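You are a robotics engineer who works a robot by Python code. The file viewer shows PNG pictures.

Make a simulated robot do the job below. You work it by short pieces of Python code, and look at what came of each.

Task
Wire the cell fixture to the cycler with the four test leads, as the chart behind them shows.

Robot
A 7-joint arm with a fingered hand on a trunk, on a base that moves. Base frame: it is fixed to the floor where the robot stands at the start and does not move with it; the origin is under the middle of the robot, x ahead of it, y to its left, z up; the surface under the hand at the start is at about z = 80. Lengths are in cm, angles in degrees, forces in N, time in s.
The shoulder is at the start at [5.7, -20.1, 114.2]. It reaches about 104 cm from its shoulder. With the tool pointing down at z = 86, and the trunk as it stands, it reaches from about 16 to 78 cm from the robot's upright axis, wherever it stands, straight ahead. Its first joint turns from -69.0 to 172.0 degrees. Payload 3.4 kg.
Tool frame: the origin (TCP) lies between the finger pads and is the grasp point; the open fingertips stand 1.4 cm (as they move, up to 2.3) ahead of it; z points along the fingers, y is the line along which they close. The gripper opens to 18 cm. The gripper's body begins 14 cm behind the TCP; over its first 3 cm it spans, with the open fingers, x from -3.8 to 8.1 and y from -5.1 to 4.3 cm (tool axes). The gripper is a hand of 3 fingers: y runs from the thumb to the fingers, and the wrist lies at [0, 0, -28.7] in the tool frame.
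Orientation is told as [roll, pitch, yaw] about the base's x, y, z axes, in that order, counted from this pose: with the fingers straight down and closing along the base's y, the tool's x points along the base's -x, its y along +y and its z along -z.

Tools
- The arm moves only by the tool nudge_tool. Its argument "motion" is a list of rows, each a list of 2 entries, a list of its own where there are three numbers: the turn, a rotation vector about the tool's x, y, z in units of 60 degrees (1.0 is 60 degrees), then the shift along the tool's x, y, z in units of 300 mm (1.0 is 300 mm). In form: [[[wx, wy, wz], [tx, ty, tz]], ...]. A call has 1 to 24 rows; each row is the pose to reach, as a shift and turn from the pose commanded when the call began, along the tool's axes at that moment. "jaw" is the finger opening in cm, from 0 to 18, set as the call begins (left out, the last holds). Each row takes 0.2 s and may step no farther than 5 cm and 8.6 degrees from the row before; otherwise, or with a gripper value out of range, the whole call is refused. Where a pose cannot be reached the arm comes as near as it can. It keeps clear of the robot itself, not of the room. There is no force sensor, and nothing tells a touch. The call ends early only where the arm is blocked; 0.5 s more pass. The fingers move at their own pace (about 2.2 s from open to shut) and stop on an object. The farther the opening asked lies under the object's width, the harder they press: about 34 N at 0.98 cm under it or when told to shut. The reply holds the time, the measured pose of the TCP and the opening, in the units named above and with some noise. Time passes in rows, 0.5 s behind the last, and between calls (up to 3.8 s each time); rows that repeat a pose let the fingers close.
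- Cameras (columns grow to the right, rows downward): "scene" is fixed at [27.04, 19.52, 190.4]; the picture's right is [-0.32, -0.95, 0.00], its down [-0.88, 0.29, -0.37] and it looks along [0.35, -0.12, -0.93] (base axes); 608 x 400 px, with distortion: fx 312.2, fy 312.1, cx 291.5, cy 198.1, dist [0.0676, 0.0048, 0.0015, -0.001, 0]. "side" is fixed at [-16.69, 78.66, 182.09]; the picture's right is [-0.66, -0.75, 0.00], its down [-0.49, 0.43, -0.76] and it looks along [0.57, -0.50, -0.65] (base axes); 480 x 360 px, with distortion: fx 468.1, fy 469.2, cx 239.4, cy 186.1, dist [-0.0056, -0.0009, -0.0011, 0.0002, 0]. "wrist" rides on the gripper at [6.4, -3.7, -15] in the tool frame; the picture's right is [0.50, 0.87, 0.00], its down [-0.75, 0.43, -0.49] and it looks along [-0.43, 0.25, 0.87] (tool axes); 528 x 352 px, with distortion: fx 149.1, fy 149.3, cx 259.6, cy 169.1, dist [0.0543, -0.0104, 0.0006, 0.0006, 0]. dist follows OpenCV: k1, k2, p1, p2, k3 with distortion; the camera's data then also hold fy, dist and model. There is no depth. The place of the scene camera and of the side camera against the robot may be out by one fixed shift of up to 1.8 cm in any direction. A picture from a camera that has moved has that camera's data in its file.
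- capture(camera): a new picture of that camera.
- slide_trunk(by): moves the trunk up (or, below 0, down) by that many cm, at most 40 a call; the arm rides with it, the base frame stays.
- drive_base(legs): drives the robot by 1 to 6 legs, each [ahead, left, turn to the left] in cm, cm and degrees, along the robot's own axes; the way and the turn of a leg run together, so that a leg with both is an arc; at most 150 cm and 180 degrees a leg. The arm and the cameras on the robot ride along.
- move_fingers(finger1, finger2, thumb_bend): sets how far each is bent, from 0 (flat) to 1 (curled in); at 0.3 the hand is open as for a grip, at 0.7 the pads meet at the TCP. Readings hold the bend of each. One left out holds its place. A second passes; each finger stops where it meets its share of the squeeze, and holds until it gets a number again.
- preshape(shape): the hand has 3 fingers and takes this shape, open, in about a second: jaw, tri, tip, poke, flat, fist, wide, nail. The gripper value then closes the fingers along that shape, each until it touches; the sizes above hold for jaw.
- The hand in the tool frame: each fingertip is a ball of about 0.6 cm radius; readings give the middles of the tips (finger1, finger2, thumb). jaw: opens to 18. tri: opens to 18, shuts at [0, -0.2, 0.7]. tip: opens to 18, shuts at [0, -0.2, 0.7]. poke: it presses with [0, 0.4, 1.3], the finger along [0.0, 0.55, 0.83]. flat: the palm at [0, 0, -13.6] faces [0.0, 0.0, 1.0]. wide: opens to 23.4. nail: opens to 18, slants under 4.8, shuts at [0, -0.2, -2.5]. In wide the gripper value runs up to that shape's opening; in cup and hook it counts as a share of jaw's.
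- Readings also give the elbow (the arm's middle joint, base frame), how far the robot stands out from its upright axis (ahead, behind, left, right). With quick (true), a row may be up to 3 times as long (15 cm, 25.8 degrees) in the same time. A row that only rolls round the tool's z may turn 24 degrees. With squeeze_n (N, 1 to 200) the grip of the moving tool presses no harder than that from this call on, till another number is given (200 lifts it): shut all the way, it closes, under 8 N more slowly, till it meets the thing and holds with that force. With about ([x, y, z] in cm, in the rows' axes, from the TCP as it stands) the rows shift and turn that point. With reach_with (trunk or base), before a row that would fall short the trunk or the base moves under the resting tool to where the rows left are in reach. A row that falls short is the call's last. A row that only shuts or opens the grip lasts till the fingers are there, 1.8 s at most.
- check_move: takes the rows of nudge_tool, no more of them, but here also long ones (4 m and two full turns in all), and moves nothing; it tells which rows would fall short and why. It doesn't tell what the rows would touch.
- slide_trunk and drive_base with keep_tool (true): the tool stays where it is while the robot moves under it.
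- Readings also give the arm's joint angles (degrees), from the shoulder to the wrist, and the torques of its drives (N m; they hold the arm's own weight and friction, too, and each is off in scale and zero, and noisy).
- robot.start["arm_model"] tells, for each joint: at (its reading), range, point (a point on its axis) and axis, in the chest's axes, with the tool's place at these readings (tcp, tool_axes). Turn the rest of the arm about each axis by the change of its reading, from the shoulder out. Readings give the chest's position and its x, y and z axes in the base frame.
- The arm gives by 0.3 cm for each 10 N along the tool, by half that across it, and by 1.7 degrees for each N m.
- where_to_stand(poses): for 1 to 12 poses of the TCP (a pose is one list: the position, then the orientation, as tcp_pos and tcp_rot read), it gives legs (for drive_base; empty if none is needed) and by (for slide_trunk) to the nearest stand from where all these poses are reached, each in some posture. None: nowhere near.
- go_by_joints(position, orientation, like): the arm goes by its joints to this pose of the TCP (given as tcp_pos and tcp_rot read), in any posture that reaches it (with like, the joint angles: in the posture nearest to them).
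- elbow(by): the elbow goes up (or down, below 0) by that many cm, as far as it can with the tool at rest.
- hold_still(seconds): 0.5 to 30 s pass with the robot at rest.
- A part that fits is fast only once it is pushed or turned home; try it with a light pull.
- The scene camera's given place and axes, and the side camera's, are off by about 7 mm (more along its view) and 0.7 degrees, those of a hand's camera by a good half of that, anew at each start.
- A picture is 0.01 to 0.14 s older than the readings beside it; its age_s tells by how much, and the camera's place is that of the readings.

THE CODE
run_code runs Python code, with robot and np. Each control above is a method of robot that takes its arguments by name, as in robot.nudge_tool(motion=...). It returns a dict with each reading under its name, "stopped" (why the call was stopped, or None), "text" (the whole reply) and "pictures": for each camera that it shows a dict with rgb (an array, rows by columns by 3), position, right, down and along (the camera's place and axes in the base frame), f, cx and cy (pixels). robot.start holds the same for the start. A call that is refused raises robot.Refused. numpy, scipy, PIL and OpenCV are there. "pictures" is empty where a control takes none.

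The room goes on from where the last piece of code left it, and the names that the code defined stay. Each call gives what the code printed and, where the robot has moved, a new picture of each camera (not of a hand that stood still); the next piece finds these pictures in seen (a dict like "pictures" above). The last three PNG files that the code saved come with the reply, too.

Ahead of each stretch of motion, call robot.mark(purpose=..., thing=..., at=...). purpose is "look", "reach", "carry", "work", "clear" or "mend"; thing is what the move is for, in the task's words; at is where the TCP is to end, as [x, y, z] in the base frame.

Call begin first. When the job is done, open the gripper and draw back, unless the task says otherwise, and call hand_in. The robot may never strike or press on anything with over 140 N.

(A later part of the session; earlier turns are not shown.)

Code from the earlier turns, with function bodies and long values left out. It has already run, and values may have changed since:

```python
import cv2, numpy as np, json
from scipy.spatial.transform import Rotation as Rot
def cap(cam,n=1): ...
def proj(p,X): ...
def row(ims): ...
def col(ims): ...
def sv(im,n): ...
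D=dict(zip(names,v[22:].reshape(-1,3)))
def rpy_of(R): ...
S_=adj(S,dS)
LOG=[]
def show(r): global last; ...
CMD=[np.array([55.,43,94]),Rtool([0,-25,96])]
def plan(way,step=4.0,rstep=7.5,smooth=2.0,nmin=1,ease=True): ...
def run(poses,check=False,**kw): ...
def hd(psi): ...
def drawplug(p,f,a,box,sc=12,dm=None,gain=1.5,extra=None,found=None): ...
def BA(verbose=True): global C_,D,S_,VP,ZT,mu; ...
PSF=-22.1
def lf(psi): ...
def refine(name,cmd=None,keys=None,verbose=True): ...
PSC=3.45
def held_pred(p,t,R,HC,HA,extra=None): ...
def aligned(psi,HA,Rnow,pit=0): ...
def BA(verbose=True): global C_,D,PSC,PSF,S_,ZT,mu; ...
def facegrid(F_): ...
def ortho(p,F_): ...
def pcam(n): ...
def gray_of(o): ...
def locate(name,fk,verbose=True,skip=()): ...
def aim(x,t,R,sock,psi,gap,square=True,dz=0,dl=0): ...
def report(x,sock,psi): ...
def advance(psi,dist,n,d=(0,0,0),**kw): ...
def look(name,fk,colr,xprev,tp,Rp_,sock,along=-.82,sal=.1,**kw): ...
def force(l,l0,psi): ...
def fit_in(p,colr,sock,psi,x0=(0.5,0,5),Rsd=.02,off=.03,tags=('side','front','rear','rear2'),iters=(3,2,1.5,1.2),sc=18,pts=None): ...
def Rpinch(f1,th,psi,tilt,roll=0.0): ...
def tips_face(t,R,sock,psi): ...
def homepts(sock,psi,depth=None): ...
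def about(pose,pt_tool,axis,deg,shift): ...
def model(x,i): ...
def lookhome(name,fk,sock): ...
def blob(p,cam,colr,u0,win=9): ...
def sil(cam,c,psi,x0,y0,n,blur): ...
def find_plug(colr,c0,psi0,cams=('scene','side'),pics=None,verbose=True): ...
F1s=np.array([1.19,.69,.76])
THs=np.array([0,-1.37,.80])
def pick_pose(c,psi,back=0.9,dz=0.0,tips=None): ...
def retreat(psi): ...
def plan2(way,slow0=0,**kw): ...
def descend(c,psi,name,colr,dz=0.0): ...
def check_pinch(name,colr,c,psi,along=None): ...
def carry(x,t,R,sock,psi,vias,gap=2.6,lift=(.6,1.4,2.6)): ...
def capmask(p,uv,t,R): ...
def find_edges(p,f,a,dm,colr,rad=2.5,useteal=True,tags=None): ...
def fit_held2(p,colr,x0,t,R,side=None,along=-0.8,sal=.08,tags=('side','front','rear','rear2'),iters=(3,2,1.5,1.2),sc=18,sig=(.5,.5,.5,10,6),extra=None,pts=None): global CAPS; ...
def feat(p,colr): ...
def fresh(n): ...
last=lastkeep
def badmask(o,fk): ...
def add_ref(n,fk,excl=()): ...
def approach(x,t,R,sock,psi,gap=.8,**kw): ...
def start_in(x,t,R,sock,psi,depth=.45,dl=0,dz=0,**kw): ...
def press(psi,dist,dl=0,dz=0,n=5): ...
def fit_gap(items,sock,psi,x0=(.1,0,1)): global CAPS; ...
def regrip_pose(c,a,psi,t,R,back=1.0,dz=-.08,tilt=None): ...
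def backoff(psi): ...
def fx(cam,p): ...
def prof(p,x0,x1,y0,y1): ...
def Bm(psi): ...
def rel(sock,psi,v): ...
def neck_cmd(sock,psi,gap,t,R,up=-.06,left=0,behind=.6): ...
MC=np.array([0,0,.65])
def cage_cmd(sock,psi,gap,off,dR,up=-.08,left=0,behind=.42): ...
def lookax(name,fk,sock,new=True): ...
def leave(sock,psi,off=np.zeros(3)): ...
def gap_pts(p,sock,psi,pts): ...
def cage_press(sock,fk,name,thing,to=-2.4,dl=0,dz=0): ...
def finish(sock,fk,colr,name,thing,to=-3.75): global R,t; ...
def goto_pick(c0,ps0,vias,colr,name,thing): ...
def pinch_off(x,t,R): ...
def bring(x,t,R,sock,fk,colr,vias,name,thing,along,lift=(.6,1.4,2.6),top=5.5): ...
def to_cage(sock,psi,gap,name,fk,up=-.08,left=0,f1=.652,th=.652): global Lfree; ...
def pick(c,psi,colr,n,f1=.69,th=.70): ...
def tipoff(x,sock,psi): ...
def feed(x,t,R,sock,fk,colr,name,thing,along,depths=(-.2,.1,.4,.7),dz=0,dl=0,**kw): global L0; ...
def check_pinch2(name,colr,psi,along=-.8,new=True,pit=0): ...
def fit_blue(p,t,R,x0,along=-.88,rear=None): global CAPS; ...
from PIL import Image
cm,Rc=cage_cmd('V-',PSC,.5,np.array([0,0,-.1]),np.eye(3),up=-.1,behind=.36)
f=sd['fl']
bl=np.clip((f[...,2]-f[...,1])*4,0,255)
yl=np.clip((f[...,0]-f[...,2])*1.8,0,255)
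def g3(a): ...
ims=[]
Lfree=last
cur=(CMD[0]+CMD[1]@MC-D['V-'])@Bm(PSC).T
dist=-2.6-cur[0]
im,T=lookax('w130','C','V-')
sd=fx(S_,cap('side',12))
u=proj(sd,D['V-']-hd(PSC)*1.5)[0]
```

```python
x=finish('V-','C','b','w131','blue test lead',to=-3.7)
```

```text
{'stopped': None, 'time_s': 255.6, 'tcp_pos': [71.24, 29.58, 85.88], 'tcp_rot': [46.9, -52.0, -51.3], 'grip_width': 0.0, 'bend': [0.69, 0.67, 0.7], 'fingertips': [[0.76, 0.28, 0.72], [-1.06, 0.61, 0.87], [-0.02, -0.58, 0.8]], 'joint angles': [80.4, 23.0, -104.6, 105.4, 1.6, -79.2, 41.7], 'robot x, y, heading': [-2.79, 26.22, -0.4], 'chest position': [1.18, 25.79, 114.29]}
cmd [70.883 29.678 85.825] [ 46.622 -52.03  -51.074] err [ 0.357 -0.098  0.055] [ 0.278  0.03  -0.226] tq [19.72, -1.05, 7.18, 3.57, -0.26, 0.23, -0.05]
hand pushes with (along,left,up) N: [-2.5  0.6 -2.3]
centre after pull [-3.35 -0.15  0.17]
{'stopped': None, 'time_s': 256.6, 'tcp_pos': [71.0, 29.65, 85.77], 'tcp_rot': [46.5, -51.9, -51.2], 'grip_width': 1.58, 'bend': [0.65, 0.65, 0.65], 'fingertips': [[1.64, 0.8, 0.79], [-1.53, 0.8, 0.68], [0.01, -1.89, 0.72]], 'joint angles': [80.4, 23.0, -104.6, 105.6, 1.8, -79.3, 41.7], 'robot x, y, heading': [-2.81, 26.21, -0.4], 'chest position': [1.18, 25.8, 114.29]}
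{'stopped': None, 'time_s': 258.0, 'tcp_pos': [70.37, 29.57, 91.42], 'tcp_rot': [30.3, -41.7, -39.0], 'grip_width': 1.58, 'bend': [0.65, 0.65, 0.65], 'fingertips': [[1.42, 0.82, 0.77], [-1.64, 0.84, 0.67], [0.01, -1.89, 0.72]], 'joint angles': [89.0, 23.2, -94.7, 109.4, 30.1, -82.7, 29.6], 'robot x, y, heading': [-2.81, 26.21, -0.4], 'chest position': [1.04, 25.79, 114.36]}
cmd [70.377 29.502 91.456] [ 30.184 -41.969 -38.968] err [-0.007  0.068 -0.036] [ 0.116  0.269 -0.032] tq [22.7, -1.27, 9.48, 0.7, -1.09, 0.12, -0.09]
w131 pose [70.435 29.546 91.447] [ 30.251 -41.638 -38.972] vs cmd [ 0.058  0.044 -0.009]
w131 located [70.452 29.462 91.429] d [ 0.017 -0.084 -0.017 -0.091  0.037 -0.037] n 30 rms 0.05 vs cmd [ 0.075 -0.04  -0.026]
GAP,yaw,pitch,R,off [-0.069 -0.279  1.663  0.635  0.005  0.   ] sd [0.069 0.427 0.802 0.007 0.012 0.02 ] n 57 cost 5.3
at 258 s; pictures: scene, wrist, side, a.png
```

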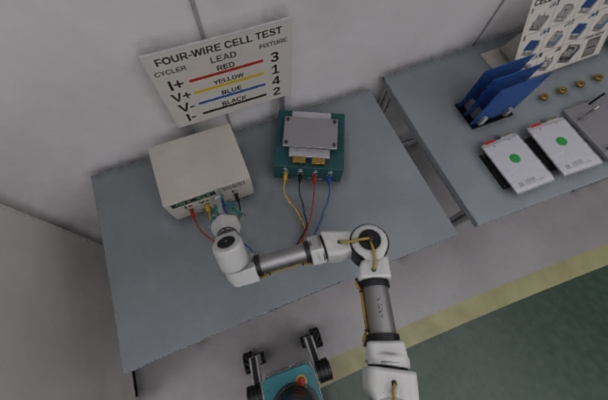

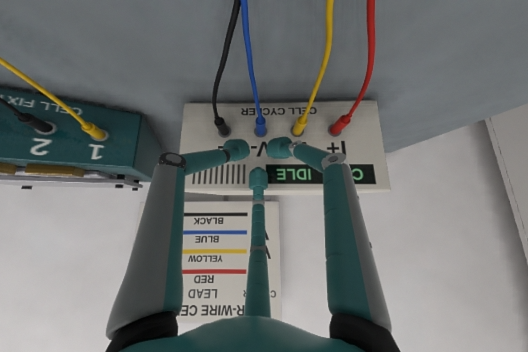

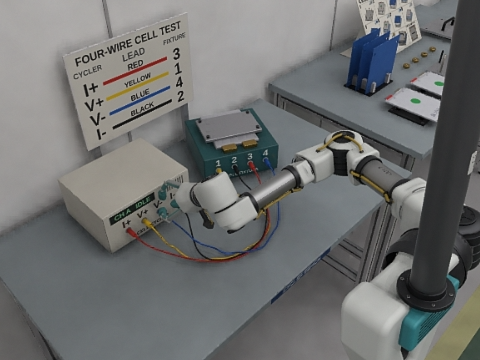

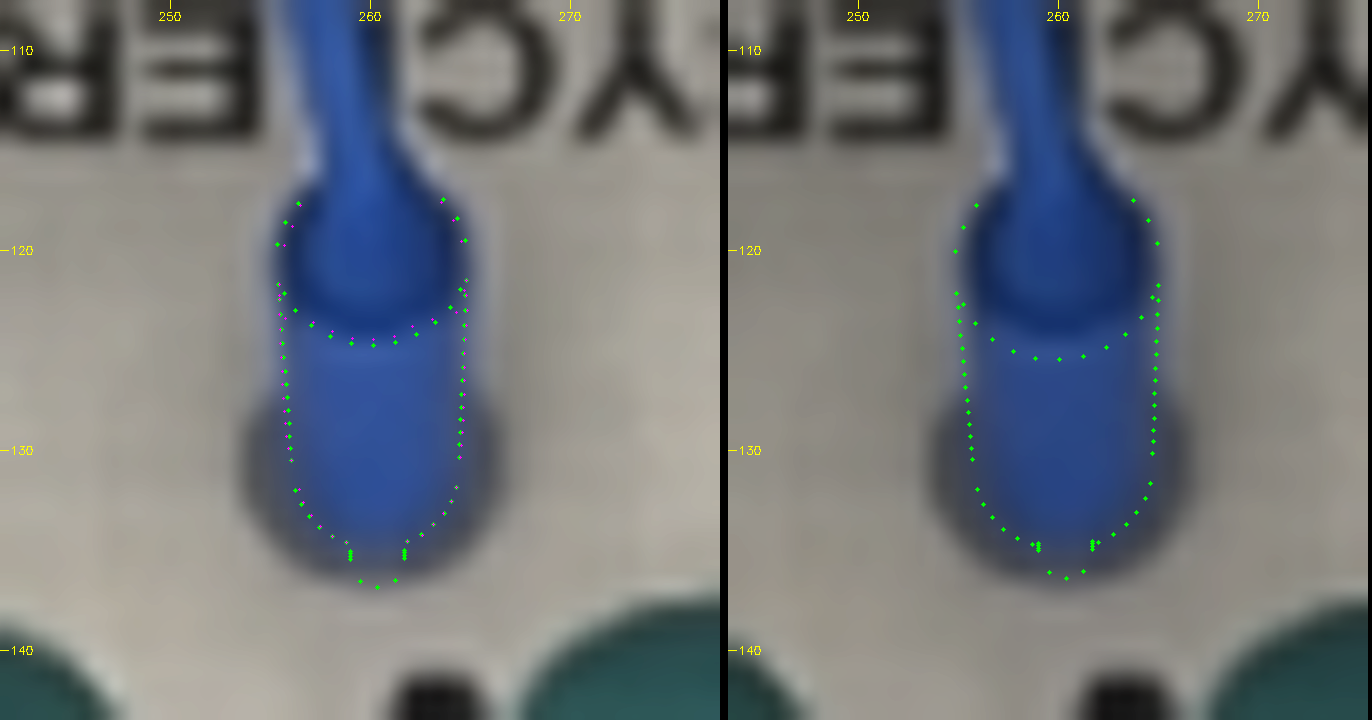

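```python
p=fresh('w131');t,R=VP['w131'];ims=[]
for sk,c in [('I-','k'),('V-','b'),('V+','y'),('I+','r')]:
    try:
        print(sk,end=' ');x,im,_,_=fit_gap([(fresh('w131'),c)],sk,PSC)
    except Exception as e: print('fit failed',e)
    u=proj(p,D[sk]-hd(PSC)*1.5)[0]
    ims.append(drawplug(p,D[sk],hd(PSC),(u[0]-16,u[1]-16,u[0]+16,u[1]+16),14,gain=2.0 if c=='k' else 1.3))
sv(col([row(ims[:2]),row(ims[2:])]),'a.png')
# plan the retreat
Rend=Rpinch(F1s,THs,PSC,35)
way=[(CMD[0]+np.array([-4,0,4.5]),CMD[1].copy()),(np.array([56,26,108.]),Rend)]
P=plan(way,step=4,rstep=7,smooth=2);print(len(P),rpy_of(Rend));run(P,check=True)
```

```text
I- GAP,yaw,pitch,R,off [-0.086  0.085  0.707  0.632  0.005 -0.004] sd [0.066 0.55  0.761 0.009 0.015 0.019] n 57 cost 9.7
V- GAP,yaw,pitch,R,off [-0.069 -0.279  1.663  0.635  0.005  0.   ] sd [0.069 0.427 0.802 0.007 0.012 0.02 ] n 57 cost 5.3
V+ GAP,yaw,pitch,R,off [0.032 0.157 0.273 0.629 0.011 0.003] sd [0.069 0.519 0.725 0.009 0.016 0.019] n 57 cost 9.5
I+ GAP,yaw,pitch,R,off [0.028 1.259 0.34  0.632 0.005 0.003] sd [0.054 0.666 0.662 0.008 0.017 0.017] n 56 cost 10.8
7 [ 18.559 -30.235 -32.066]
every row is in reach
fingertips at the last pose, as now bent (base frame): [[55.7, 27.4, 106.8], [57.9, 26.0, 108.4], [55.8, 24.4, 106.9]]
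at 258 s; pictures: scene, wrist, side, a.png
```

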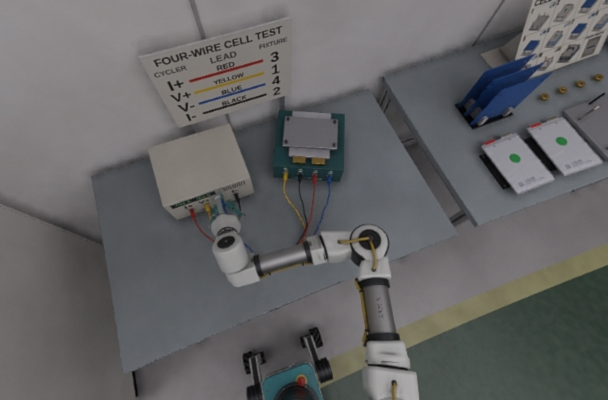

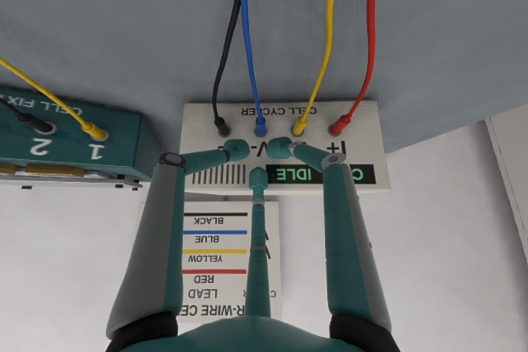

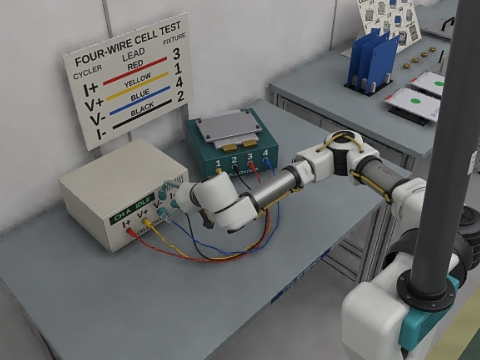

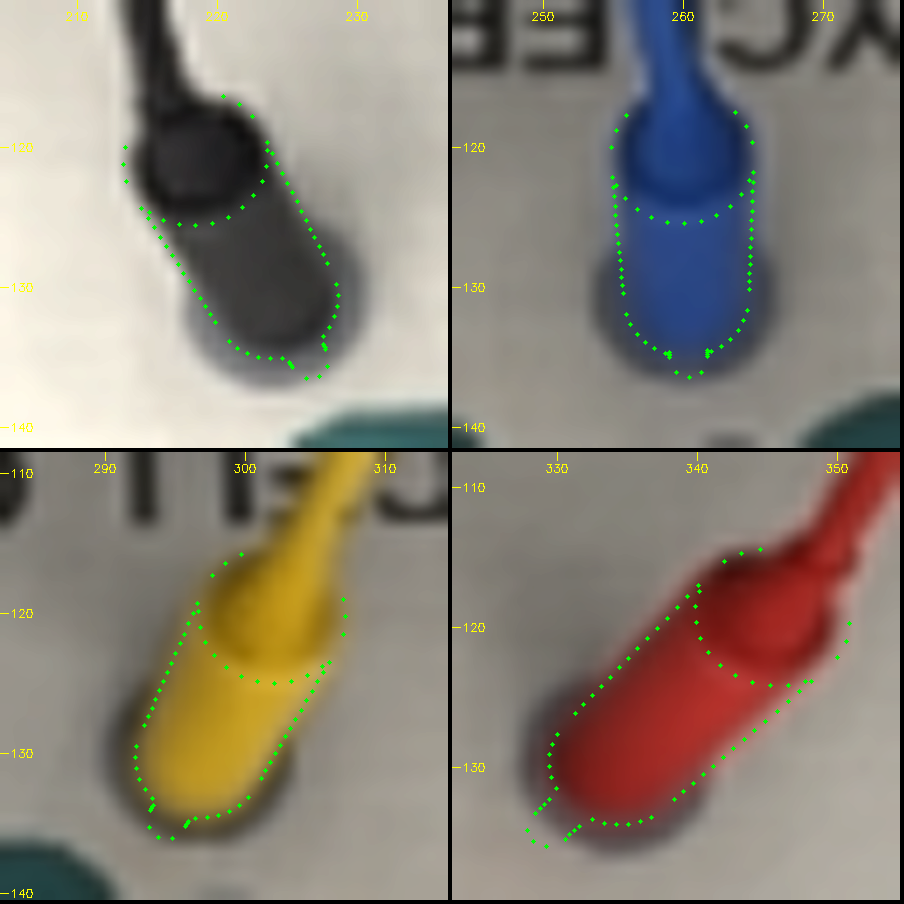

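```python
Rend=Rpinch(F1s,THs,-8,35)
way=[(CMD[0]+np.array([-4,-.5,5.]),CMD[1].copy()),(np.array([57,15,105.]),Rend)]
P=plan(way,step=3.6,rstep=7,smooth=2.5);print(len(P));tx=run(P,check=True)
if 'every row is in reach' in tx:
    robot.mark(purpose='clear',thing='the wired cycler and cell fixture',at=P[-1][0].tolist())
    run(P,jaw=12)
    s=cap('side',12); sc=cap('scene',8); w=cap('wrist',6)
    Image.fromarray(s['rgb'][5:300,40:340]).resize((1350,1328),Image.LANCZOS).save('s.png')
    Image.fromarray(w['rgb'][::-1,::-1]).resize((1584,1056),Image.LANCZOS).save('w.png')
    Image.fromarray(sc['rgb'][80:330,110:400]).resize((1450,1250),Image.LANCZOS).save('sc.png')
```

```text
9
every row is in reach
fingertips at the last pose, as now bent (base frame): [[57.0, 16.4, 103.8], [58.9, 14.6, 105.4], [56.5, 13.5, 103.9]]
{'stopped': None, 'time_s': 260.4, 'tcp_pos': [56.78, 14.99, 104.85], 'tcp_rot': [18.9, -30.1, -43.5], 'grip_width': 12.13, 'bend': [0.44, 0.44, 0.43], 'fingertips': [[5.75, 3.31, 0.81], [-5.75, 3.33, 0.86], [0.01, -6.74, 0.77]], 'joint angles': [107.0, 40.9, -80.7, 132.0, 70.8, -102.2, 34.8], 'robot x, y, heading': [-2.82, 26.21, -0.4], 'chest position': [1.04, 25.73, 114.22]}
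cmd [ 57.  15. 105.] [ 18.559 -30.235 -43.372] err [-0.22 -0.01 -0.15] [ 0.341  0.135 -0.128] tq [18.47, -1.64, 7.75, -2.41, -1.12, -0.02, -0.07]
at 260 s; pictures: scene, wrist, side, s.png, w.png, sc.png
```

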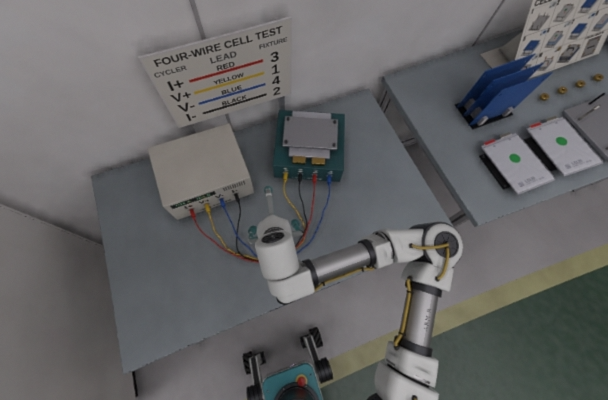

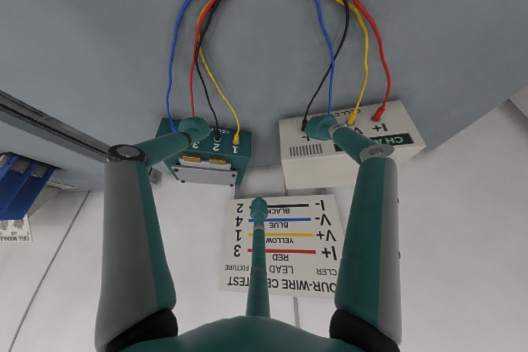

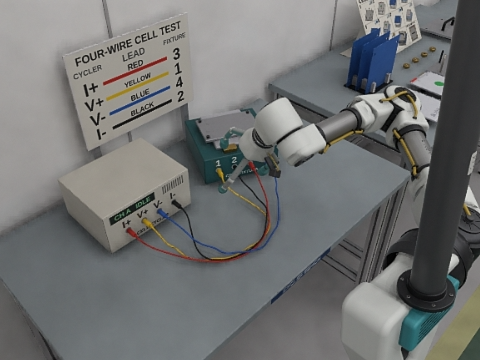

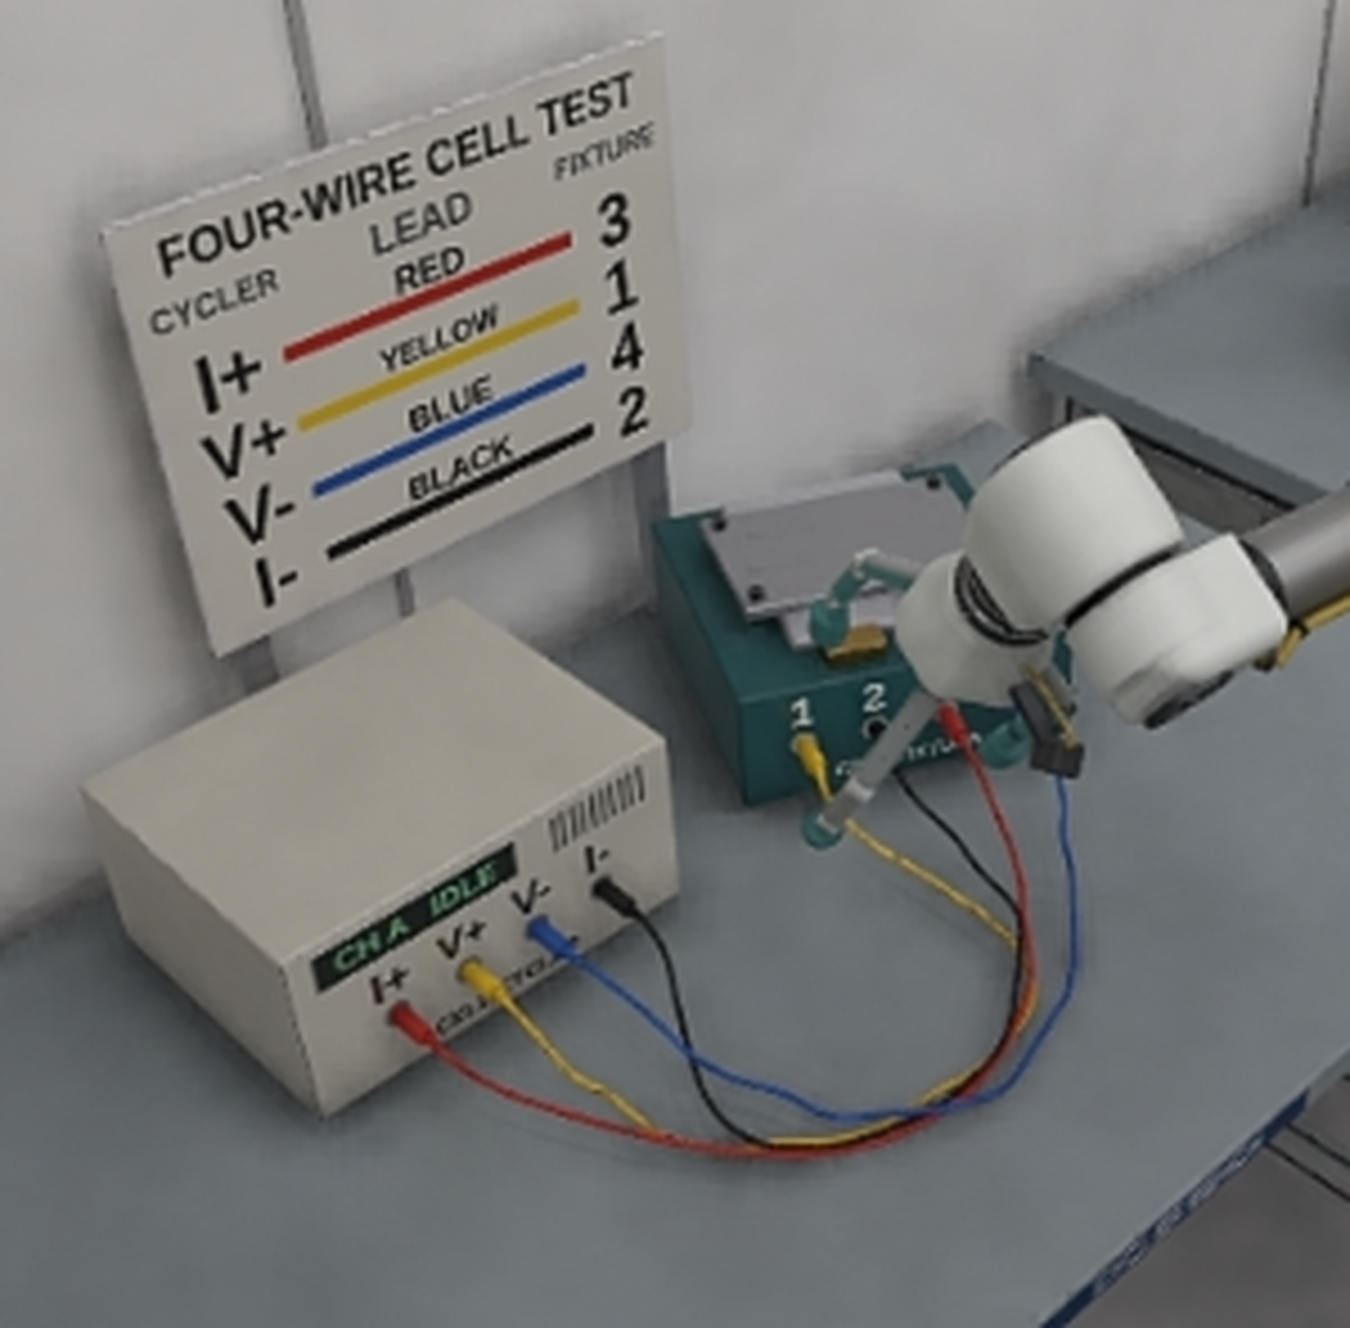

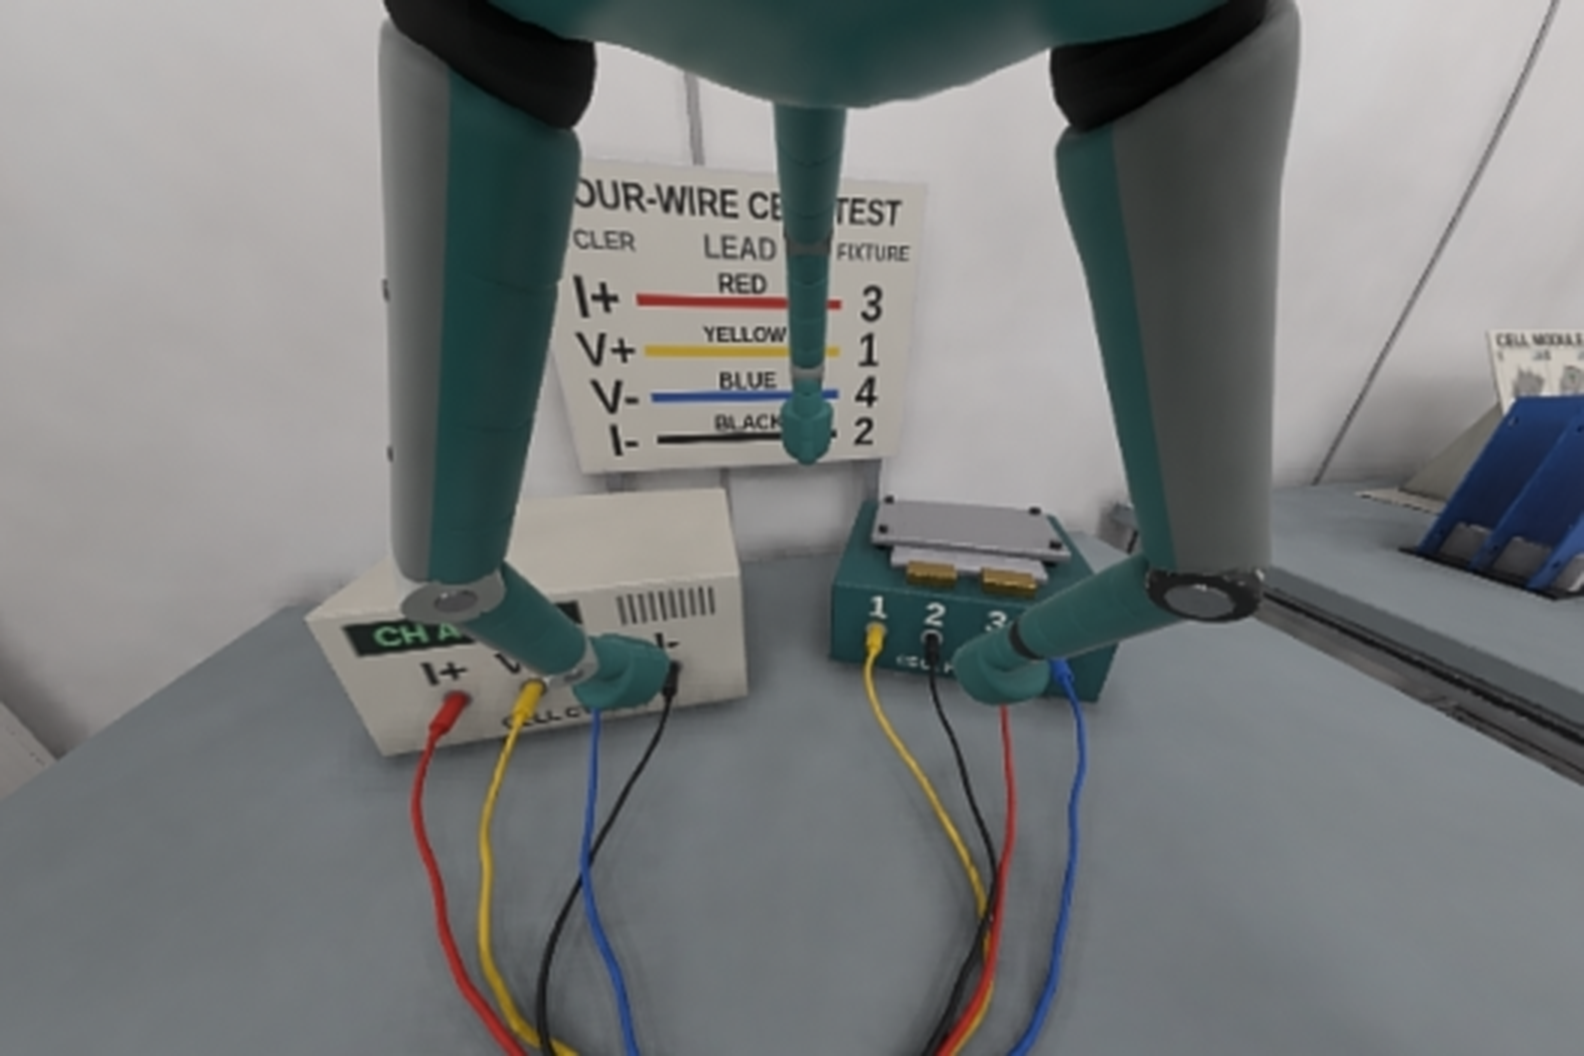

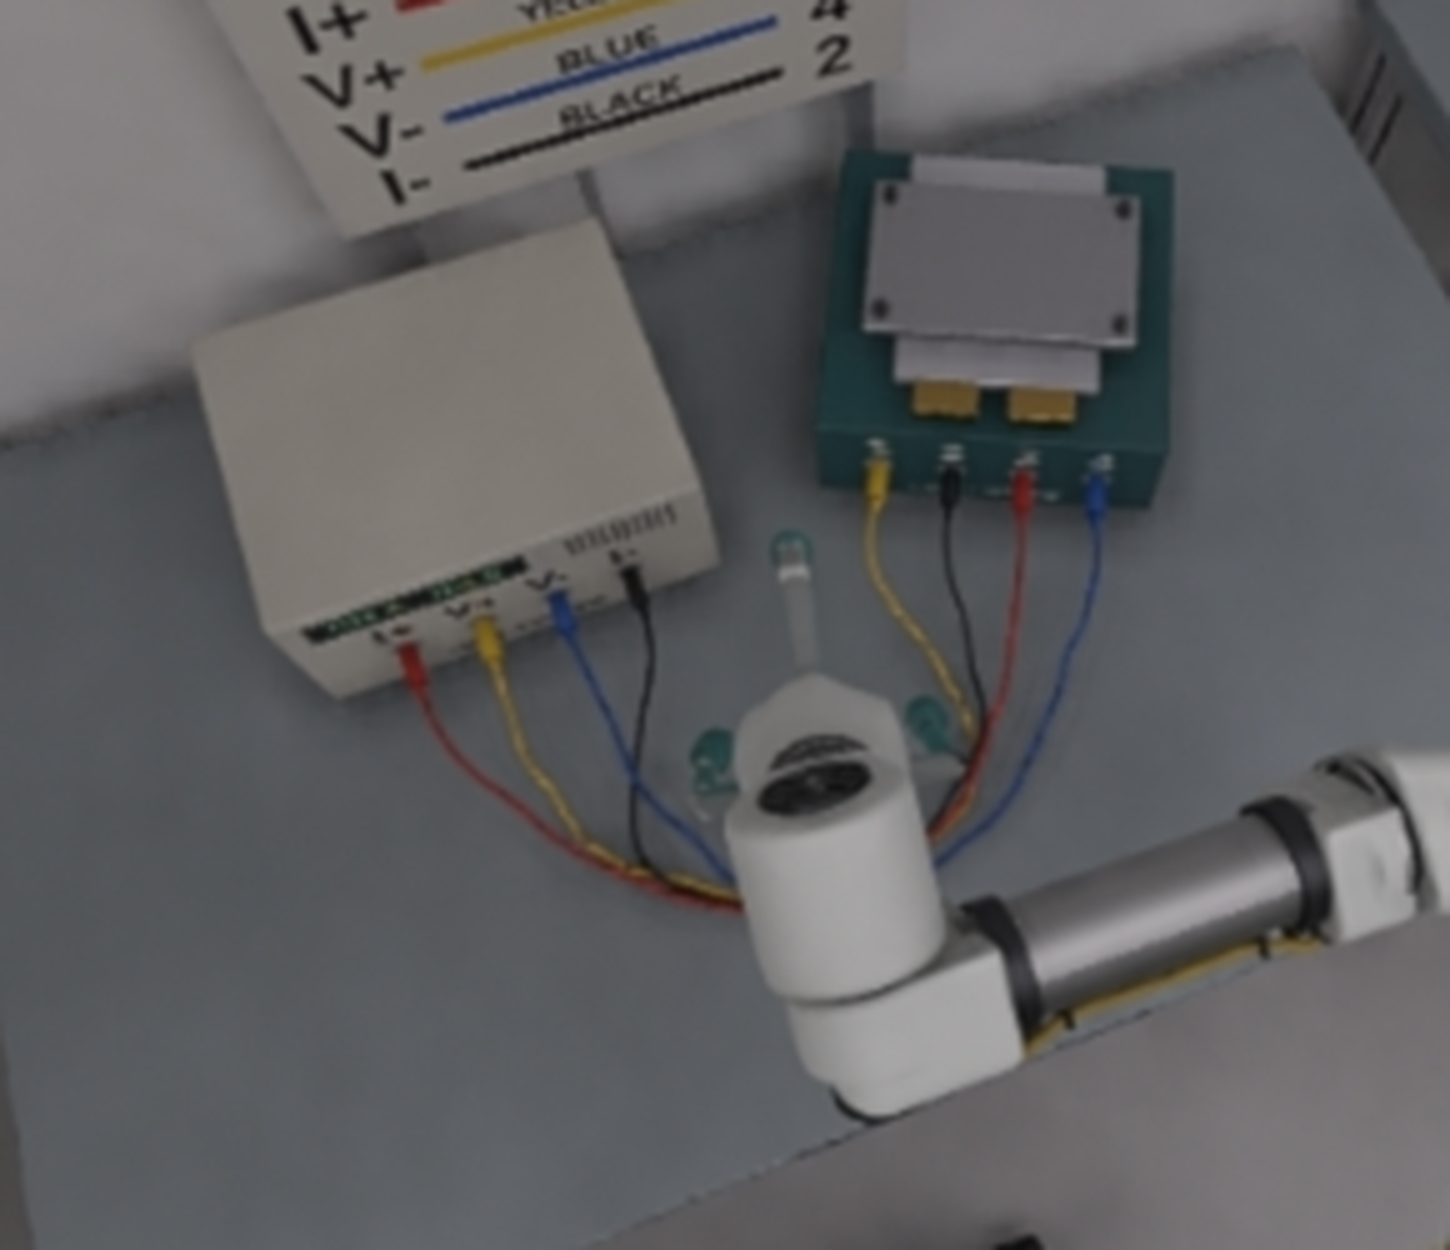

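```python
ims=[]
for sk in '1234':
    u=proj(sd,D[sk]-hd(PSF)*1.5)[0]
    ims.append(drawplug(sd,D[sk],hd(PSF),(u[0]-9,u[1]-10,u[0]+9,u[1]+10),20,gain=2.0 if sk=='2' else 1.4))
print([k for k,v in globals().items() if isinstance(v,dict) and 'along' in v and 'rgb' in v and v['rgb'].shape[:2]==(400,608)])
r1=row(ims)
try:
    sc=fx(SC_,cap('scene',16))
except NameError:
    sc=None
if sc is not None:
    ims=[]
    for sk in '1234':
        u=proj(sc,D[sk]-hd(PSF)*1.5)[0]
        ims.append(drawplug(sc,D[sk],hd(PSF),(u[0]-7,u[1]-9,u[0]+7,u[1]+9),25,gain=2.4 if sk=='2' else 1.8))
    sv(col([r1,row(ims)]),'a.png')
else: sv(r1,'a.png')
p=fresh('w131');ims=[]
for sk in '12':
    u=proj(p,D[sk]-hd(PSF)*1.5)[0]
    ims.append(drawplug(p,D[sk],hd(PSF),(u[0]-20,u[1]-18,u[0]+20,u[1]+18),16,gain=2.0 if sk=='2' else 1.3))
sv(row(ims),'b.png')
```

```text
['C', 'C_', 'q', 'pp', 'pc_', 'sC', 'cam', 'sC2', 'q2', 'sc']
at 260 s; pictures: a.png, b.png
```

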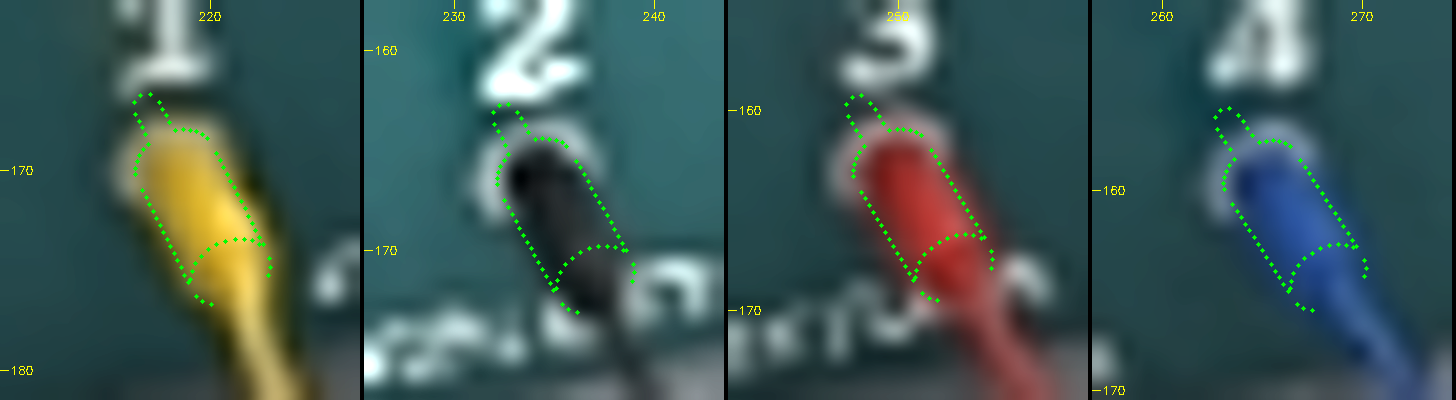

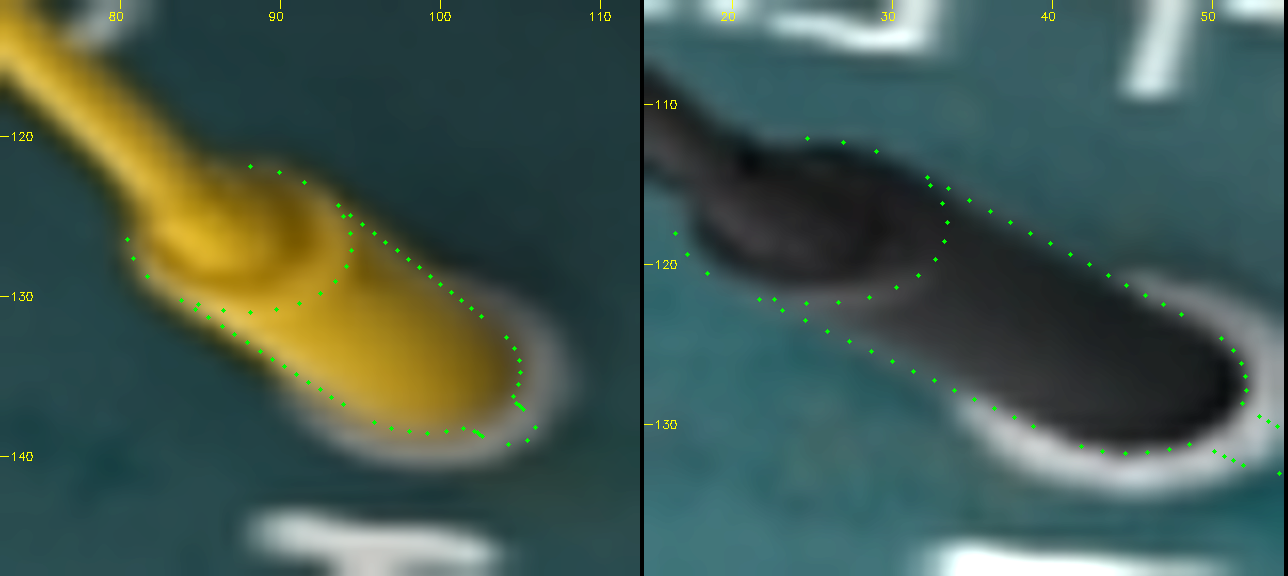

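Request:
hand_in()

```text
Handed in.
```

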